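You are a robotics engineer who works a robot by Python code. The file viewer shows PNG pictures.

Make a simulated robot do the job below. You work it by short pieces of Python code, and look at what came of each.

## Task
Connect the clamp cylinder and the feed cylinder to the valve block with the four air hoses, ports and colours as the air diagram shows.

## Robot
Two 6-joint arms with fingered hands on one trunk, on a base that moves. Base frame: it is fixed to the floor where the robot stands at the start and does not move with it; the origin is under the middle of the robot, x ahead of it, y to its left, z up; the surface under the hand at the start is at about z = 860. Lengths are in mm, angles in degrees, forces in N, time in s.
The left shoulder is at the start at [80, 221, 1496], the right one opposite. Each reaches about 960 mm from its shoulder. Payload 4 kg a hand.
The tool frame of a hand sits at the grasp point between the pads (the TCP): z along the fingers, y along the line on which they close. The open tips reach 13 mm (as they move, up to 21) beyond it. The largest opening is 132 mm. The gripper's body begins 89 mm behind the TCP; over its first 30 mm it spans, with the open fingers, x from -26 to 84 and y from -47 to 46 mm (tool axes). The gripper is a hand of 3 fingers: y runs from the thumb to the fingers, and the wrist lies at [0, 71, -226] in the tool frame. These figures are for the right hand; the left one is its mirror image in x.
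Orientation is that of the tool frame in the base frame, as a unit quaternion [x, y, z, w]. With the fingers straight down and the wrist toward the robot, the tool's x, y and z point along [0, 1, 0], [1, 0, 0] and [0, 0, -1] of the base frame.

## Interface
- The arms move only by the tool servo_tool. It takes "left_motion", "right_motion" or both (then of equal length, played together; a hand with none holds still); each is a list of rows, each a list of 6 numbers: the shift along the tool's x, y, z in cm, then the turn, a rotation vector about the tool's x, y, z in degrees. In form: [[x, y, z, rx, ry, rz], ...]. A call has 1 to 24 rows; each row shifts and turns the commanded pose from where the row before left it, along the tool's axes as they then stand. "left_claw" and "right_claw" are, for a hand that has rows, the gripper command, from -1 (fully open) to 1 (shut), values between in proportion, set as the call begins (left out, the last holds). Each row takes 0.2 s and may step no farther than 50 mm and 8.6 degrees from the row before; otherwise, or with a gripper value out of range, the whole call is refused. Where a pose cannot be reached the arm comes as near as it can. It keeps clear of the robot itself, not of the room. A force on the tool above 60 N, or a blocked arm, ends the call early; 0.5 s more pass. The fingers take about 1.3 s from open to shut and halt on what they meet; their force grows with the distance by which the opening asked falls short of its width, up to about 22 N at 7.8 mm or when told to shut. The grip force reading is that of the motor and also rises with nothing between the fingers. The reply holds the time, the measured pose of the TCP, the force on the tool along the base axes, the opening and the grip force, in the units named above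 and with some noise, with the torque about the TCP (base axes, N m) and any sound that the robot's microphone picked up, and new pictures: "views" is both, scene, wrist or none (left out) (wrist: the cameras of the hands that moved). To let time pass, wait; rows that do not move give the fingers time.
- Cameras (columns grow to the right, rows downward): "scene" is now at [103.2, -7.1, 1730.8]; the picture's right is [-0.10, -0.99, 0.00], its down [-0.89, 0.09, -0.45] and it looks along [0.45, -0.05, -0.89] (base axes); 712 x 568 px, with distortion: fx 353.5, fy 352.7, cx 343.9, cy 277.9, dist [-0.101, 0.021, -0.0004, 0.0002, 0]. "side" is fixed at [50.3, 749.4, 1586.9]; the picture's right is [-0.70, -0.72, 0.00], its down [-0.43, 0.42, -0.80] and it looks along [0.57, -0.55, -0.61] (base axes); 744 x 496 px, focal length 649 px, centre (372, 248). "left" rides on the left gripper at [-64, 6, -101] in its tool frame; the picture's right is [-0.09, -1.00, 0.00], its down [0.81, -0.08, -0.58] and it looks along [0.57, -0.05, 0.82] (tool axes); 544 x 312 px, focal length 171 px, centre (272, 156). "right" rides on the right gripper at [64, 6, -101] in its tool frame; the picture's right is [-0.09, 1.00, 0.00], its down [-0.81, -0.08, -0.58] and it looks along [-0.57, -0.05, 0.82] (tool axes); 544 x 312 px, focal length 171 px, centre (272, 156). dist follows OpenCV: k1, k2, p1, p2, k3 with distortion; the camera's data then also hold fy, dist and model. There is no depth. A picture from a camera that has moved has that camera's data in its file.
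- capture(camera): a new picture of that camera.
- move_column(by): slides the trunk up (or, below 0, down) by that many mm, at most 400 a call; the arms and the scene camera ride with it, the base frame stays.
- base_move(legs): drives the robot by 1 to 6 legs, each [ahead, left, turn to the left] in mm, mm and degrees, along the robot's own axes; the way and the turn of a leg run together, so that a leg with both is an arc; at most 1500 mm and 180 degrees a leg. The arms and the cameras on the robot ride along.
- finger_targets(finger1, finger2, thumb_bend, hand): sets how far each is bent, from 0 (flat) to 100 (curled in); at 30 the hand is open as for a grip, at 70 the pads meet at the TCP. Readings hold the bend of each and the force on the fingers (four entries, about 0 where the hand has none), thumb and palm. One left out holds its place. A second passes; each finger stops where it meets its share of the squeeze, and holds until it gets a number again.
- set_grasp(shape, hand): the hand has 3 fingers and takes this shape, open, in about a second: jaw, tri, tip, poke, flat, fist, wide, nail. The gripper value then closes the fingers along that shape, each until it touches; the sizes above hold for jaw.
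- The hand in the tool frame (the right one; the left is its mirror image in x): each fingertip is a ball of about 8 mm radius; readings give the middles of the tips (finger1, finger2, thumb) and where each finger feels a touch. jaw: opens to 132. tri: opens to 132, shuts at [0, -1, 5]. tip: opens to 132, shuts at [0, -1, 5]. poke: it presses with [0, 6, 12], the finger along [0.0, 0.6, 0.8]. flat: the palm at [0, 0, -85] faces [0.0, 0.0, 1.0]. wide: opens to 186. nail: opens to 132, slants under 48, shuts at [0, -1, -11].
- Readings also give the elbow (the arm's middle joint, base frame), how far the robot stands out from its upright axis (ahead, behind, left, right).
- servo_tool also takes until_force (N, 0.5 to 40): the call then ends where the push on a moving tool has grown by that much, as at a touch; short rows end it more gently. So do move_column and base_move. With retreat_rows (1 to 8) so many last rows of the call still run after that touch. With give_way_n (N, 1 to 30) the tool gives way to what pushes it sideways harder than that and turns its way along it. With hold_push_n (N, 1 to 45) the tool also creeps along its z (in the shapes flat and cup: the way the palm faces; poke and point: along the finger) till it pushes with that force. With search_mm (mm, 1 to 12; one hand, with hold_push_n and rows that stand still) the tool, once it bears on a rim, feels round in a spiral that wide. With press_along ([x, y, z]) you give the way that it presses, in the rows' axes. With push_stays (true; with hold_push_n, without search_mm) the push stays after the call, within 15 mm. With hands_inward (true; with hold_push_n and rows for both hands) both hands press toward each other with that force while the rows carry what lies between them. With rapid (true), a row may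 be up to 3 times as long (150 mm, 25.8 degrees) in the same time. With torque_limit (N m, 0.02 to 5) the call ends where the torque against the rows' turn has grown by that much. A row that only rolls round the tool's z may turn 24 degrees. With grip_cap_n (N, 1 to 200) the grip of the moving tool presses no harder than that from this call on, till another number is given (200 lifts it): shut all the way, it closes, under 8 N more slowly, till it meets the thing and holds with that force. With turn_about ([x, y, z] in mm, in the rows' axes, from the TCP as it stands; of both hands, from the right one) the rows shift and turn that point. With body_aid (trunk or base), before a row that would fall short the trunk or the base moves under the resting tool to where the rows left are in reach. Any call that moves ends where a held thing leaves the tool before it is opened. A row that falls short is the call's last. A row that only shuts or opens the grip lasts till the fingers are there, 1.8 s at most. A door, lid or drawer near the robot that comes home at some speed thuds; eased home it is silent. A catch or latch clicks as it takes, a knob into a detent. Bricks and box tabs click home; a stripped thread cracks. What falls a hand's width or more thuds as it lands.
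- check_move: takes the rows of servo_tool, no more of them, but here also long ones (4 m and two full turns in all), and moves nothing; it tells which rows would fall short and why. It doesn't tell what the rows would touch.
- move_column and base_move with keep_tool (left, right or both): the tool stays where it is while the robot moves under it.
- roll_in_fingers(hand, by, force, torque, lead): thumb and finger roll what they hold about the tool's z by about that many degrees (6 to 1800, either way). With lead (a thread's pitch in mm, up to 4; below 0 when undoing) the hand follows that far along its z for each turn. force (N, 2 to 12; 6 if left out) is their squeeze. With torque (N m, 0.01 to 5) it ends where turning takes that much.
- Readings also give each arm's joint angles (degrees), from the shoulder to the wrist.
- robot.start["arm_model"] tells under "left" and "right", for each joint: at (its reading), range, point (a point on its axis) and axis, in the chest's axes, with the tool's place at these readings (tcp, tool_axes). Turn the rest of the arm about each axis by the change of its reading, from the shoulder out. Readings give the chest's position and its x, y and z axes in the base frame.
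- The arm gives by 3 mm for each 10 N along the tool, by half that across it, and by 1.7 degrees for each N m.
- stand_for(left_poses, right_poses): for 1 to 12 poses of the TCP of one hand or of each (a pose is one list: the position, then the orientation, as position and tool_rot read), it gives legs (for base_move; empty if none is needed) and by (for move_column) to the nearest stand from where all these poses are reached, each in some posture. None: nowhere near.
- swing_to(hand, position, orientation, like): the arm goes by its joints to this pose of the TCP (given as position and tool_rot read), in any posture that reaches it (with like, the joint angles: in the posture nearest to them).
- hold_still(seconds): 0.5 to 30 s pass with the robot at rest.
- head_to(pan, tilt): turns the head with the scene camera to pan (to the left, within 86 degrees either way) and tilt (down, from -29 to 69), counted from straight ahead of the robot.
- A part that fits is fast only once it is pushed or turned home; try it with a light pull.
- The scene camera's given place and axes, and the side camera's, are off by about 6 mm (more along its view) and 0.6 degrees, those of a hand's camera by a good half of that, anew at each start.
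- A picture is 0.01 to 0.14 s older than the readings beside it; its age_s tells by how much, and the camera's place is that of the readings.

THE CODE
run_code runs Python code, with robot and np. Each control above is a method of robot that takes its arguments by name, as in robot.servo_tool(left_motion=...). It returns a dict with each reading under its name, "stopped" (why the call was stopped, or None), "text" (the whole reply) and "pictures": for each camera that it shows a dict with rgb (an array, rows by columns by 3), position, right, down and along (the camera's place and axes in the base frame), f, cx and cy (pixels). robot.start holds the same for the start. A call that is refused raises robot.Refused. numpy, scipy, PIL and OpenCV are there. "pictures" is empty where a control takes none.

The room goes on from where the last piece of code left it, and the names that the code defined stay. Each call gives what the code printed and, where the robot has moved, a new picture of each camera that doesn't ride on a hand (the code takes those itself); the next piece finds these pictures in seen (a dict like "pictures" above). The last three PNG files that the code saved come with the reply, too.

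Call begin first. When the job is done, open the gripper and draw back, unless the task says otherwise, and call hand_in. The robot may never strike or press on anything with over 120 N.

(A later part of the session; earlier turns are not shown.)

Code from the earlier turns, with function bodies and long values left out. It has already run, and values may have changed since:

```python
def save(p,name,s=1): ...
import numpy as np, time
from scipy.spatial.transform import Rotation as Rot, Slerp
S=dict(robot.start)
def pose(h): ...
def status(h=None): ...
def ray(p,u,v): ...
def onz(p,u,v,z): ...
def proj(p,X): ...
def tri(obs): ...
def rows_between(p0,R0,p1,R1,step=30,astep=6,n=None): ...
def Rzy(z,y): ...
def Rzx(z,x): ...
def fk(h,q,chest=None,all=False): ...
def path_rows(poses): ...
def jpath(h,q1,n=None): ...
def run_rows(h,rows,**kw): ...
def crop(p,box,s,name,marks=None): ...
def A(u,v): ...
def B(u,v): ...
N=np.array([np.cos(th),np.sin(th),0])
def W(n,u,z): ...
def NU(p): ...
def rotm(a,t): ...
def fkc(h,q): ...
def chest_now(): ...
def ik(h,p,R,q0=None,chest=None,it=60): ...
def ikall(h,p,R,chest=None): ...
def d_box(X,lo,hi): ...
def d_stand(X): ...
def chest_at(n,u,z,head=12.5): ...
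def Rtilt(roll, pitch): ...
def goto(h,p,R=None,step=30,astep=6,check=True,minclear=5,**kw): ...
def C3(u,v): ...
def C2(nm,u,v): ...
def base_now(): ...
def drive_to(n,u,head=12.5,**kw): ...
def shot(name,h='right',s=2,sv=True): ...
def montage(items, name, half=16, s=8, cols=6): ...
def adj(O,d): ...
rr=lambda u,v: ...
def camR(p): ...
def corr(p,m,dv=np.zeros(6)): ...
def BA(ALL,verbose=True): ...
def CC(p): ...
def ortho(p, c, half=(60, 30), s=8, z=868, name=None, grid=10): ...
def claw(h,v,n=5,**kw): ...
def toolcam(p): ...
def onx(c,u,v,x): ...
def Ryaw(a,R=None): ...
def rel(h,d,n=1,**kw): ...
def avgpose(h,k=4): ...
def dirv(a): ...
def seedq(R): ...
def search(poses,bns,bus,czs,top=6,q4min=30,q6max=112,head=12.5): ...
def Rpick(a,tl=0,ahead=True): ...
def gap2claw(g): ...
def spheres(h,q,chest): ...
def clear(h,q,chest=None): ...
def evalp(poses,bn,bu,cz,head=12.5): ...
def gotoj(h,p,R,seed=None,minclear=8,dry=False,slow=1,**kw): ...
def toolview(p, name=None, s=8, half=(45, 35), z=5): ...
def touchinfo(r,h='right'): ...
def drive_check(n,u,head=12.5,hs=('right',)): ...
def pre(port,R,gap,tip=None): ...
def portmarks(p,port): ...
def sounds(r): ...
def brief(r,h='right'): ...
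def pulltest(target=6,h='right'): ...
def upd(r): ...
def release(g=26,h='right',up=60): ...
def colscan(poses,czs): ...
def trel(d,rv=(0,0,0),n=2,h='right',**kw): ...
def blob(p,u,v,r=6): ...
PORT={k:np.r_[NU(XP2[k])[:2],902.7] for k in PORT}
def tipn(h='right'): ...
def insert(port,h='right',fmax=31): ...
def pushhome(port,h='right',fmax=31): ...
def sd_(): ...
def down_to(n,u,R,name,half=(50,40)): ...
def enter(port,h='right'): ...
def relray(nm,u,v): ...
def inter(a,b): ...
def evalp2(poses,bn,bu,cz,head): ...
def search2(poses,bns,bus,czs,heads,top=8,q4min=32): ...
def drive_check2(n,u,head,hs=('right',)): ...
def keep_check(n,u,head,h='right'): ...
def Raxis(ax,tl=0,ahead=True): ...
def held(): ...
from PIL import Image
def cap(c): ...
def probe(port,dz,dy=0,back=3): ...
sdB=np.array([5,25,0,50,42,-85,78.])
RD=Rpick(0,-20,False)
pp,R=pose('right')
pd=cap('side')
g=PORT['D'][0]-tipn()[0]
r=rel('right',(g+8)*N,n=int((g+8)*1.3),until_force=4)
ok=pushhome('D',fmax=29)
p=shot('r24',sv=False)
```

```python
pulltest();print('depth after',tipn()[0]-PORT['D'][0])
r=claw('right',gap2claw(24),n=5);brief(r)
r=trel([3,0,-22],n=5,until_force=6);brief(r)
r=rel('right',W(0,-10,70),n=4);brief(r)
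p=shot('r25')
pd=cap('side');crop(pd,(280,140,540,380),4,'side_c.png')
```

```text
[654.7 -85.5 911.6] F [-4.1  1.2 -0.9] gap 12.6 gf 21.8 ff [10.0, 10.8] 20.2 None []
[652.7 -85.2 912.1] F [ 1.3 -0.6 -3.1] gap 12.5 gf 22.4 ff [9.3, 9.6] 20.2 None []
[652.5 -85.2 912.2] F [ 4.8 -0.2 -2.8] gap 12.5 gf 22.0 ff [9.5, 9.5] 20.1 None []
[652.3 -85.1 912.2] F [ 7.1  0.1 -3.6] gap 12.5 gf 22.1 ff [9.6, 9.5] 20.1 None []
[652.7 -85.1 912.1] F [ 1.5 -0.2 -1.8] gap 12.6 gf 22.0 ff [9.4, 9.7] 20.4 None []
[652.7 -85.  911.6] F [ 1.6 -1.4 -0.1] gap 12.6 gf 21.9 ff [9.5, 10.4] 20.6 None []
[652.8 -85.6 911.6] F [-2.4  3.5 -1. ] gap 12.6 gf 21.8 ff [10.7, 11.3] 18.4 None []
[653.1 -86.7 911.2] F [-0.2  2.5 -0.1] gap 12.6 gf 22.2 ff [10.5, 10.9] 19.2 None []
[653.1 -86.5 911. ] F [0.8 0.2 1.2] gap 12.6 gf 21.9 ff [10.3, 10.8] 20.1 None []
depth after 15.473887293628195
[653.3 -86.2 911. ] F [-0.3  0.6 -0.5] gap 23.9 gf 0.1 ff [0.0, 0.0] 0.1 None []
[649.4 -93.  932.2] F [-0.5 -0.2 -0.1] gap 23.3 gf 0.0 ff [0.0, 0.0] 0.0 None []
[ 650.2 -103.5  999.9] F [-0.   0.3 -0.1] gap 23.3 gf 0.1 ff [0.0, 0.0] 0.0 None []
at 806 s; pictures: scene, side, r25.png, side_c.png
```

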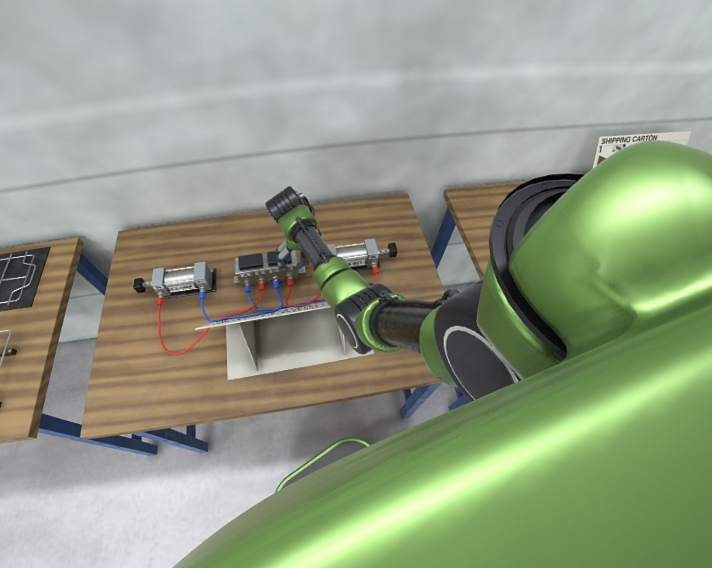

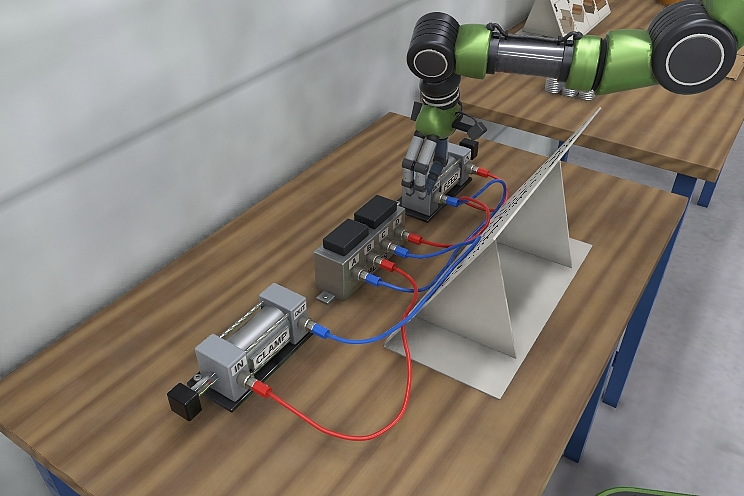

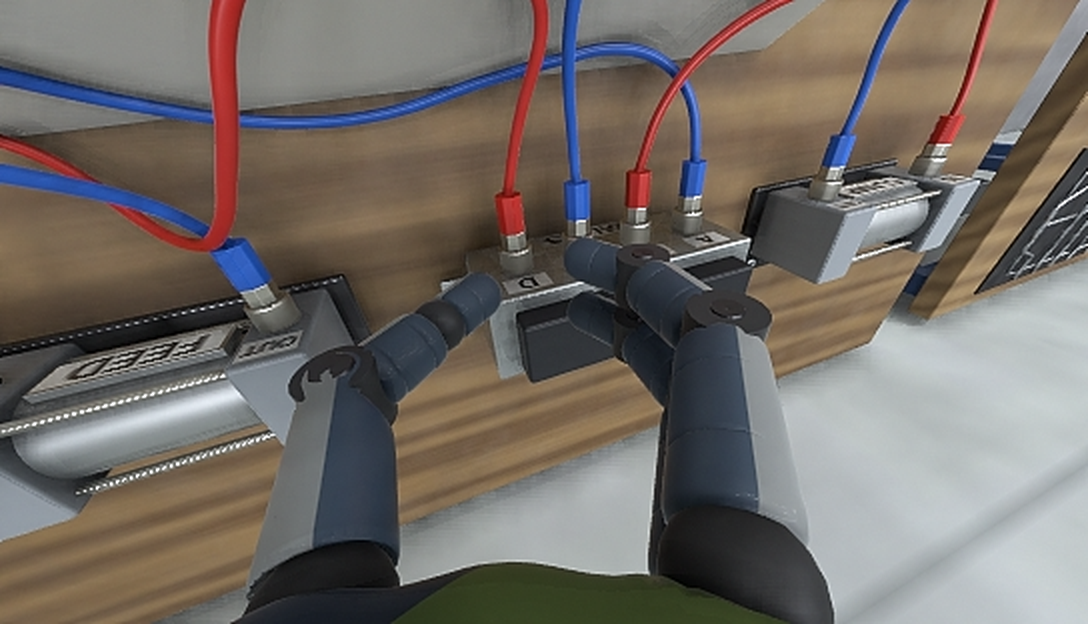

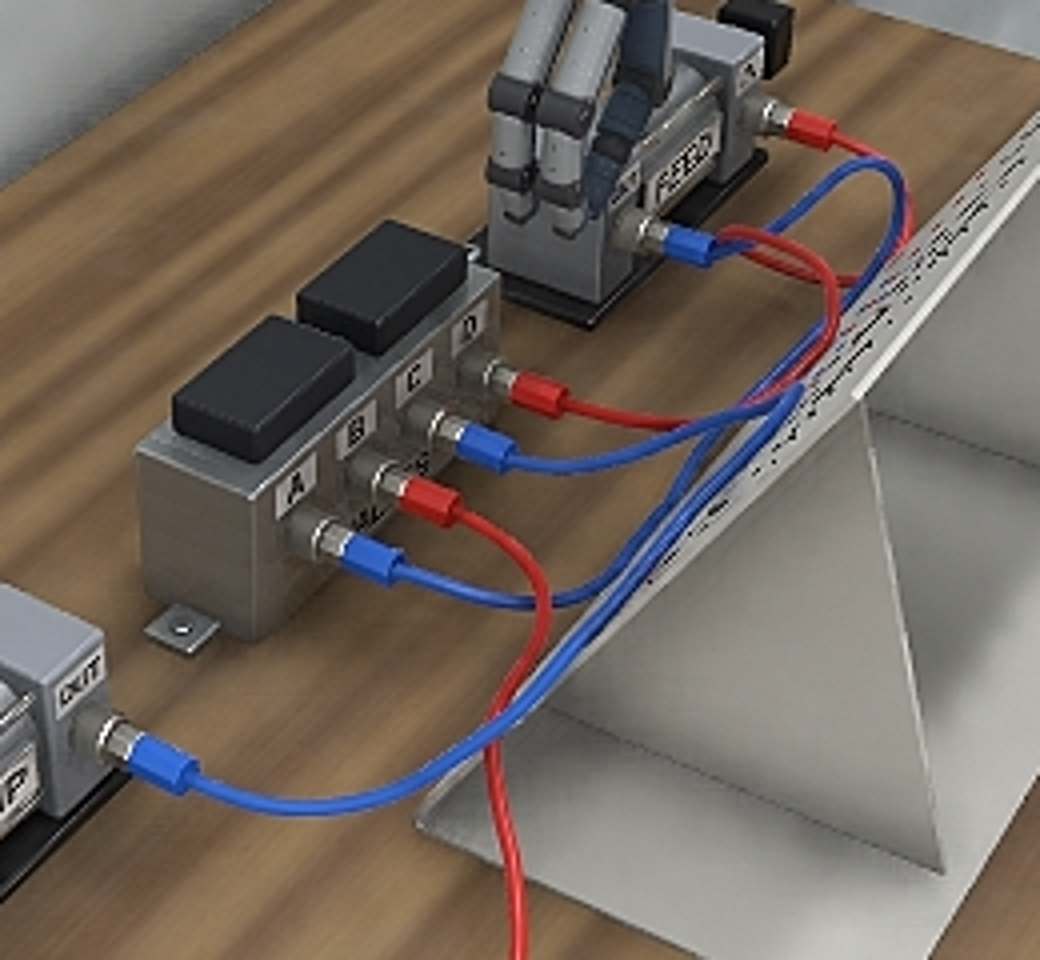

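```python
r=goto('right',W(690,-100,1090),Rpick(0,-5,False));brief(r)
r=claw('right',-1);brief(r)
Rv=Rpick(0,0,True)*Rot.from_rotvec([0,np.radians(-20),0])
print(NU(Rv.apply([0,0,1])))
gotoj('right',W(690,-80,1110),Rv,seed=sdB,dry=True)
gotoj('right',W(700,-80,1110),Rpick(0,0,True),seed=sdB,dry=True)
```

```text
[ 689.2  -99.4 1091.9] F [-0.6 -0.3 -1.5] gap 23.3 gf 0.1 ff [0.0, 0.1] 0.0 None []
[ 689.1  -99.4 1091.8] F [-0.2 -0.7  1.1] gap 131.2 gf 0.0 ff [0.0, 0.0] 0.0 None []
[-0.3  0.  -0.9]
q [ 10.1  47.7   0.   41.7  43.7 -95.1 113.5] e 0.03517418149672276 (86, 'valve', 'finger') [[686.0, -101.0, 1095.0], [732.0, -78.0, 1090.0], [767.0, -77.0, 1093.0], [781.0, -90.0, 1092.0], [769.0, -104.0, 1087.0], [734.0, -103.0, 1088.0], [690.0, -80.0, 1110.0]]
q [  8.5  33.4   0.   69.7  38.2 -90.1 110.6] e 0.0023027407335312893 (92, 'stand', 'elbow') [[686.0, -101.0, 1095.0], [732.0, -78.0, 1095.0], [768.0, -76.0, 1105.0], [784.0, -89.0, 1111.0], [775.0, -103.0, 1109.0], [744.0, -103.0, 1104.0], [700.0, -80.0, 1110.0]]
at 809 s; pictures: scene, side
```

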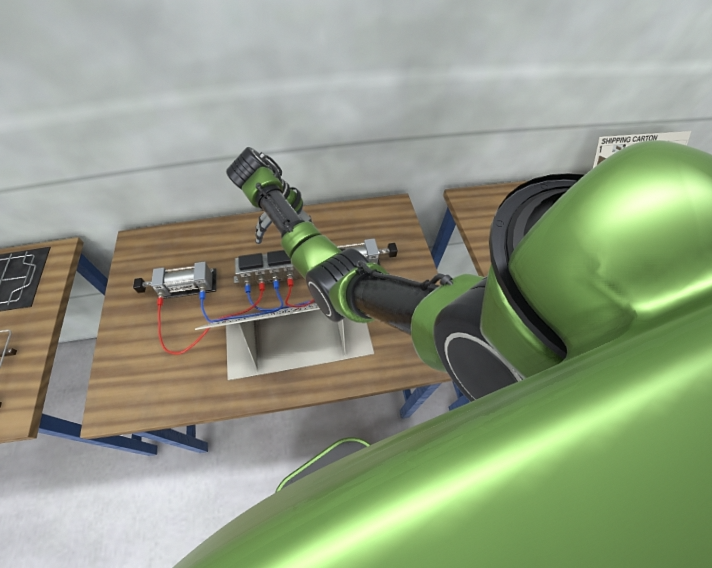

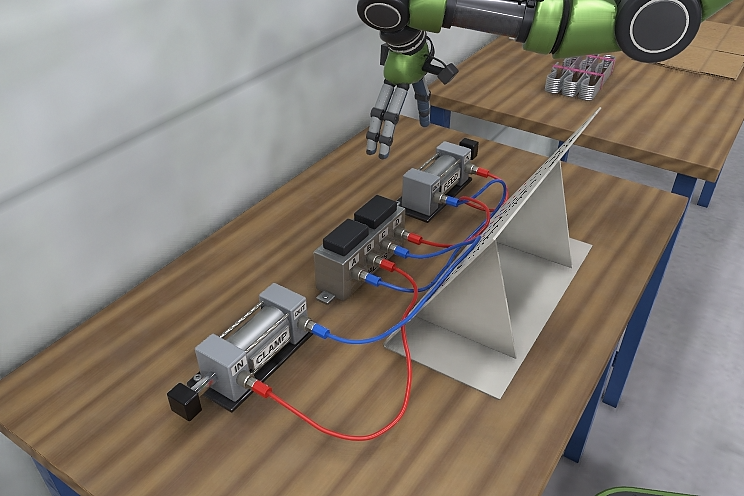

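```python
r=gotoj('right',W(700,-80,1110),Rpick(0,0,True),seed=sdB);brief(r)
p=shot('f1',sv=False)
Image.fromarray(p['rgb'][::-1,::-1]).resize((1632,936),Image.LANCZOS).save('f1.png')
ortho(p,(640,-40),half=(420,130),s=2,z=902,name='o.png',grid=50)
a=ortho(p,(588,-292),half=(40,30),s=6,z=862);b=ortho(p,(582,127),half=(40,30),s=6,z=862)
Image.fromarray(np.hstack([b,a])).save('corners.png')
```

```text
[ 701.7  -80.4 1109.3] F [-0.4  0.4 -0.9] gap 131.2 gf 0.1 ff [0.1, 0.0] 0.0 None []
at 817 s; pictures: scene, side, f1.png, o.png, corners.png
```

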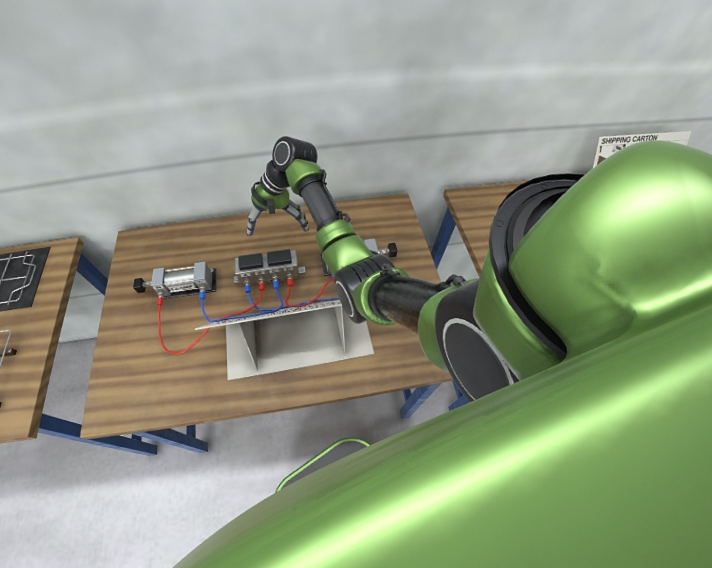

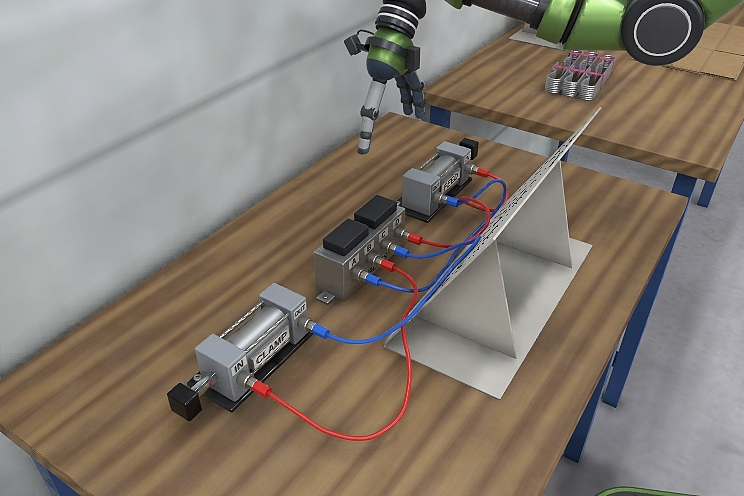

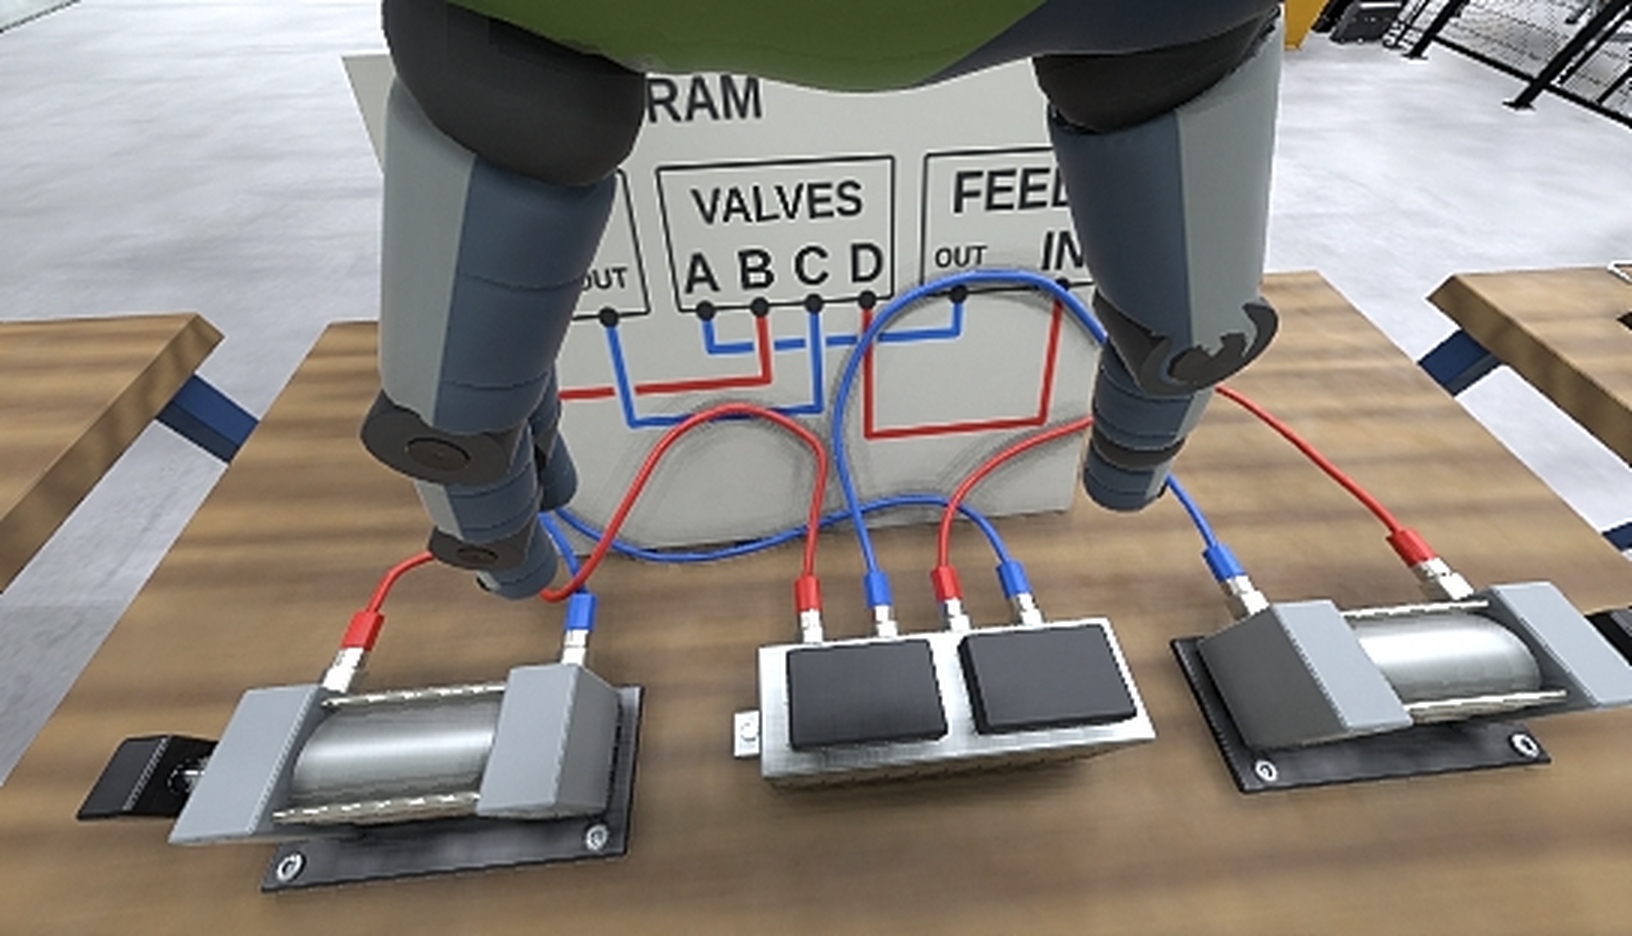

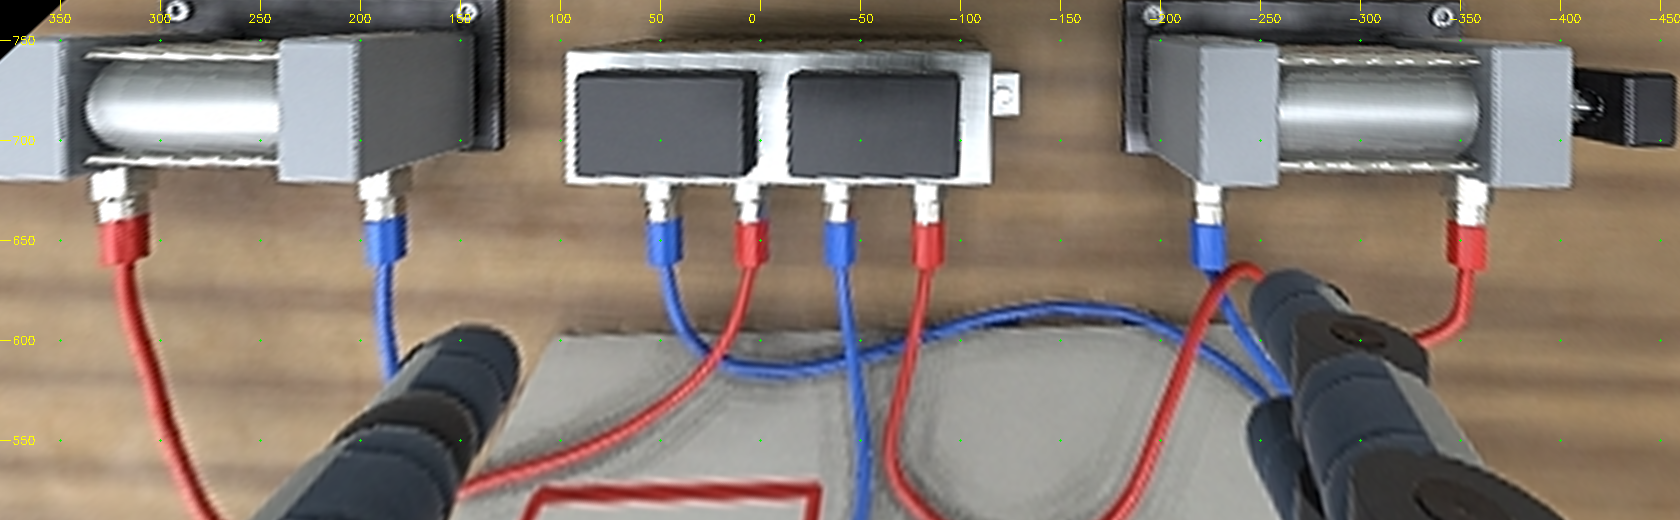

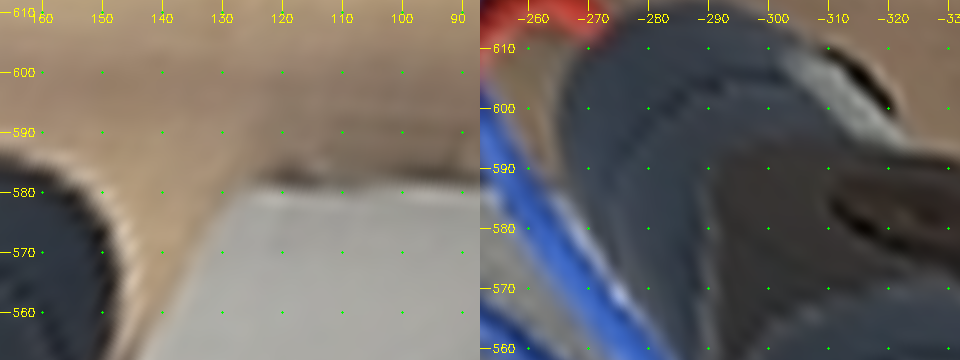

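```python
Rq=Rpick(-40,0,True)
gotoj('right',W(660,-200,1250),Rq,seed=sd_(),dry=True)
r=gotoj('right',W(660,-200,1250),Rq,seed=sd_());brief(r)
r=upd(robot.hold_still(seconds=3));print(r.get('heard'),S['right_finger_gap'],S['left_finger_gap'])
pd=cap('side');crop(pd,(150,90,620,460),3,'side_c.png')
```

```text
q [  17.7   26.5    0.   106.9   26.7 -100.9  149.6] e 0.002302356121535929 (80, 'stand', 'elbow') [[698.0, -82.0, 1111.0], [698.0, -103.0, 1135.0], [696.0, -124.0, 1159.0], [691.0, -144.0, 1182.0], [683.0, -164.0, 1206.0], [673.0, -183.0, 1228.0], [660.0, -200.0, 1250.0]]
[ 658.8 -201.4 1249. ] F [-0.2  0.3 -0.4] gap 131.2 gf 0.0 ff [0.1, 0.0] 0.0 None []
None 131.2 132.1
at 822 s; pictures: scene, side, side_c.png
```

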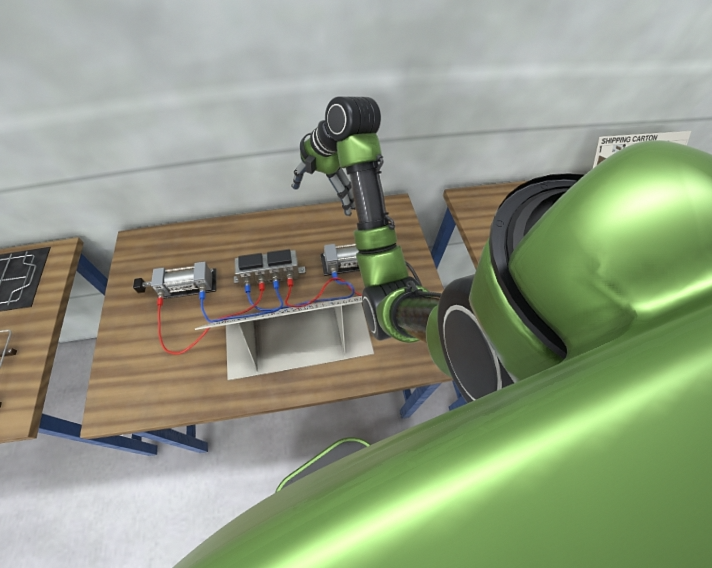

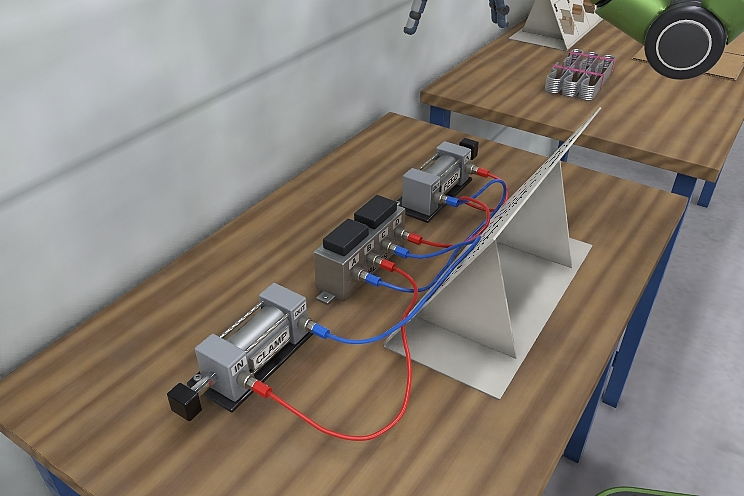

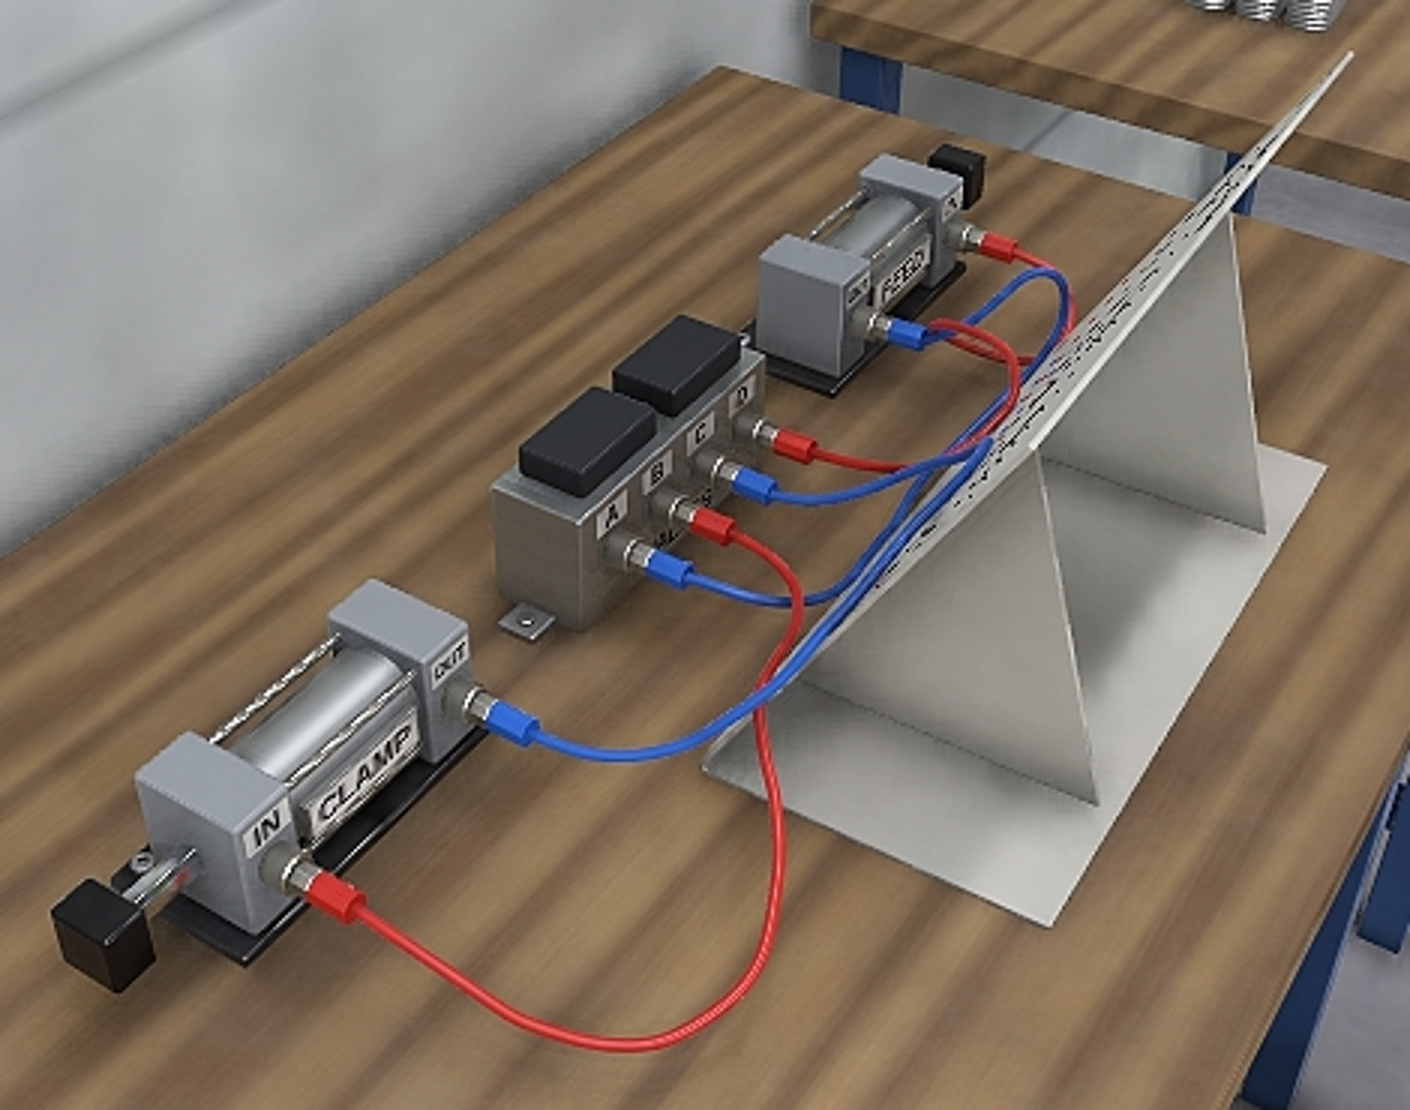

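Request:
hand_in()

```text
Handed in.
```

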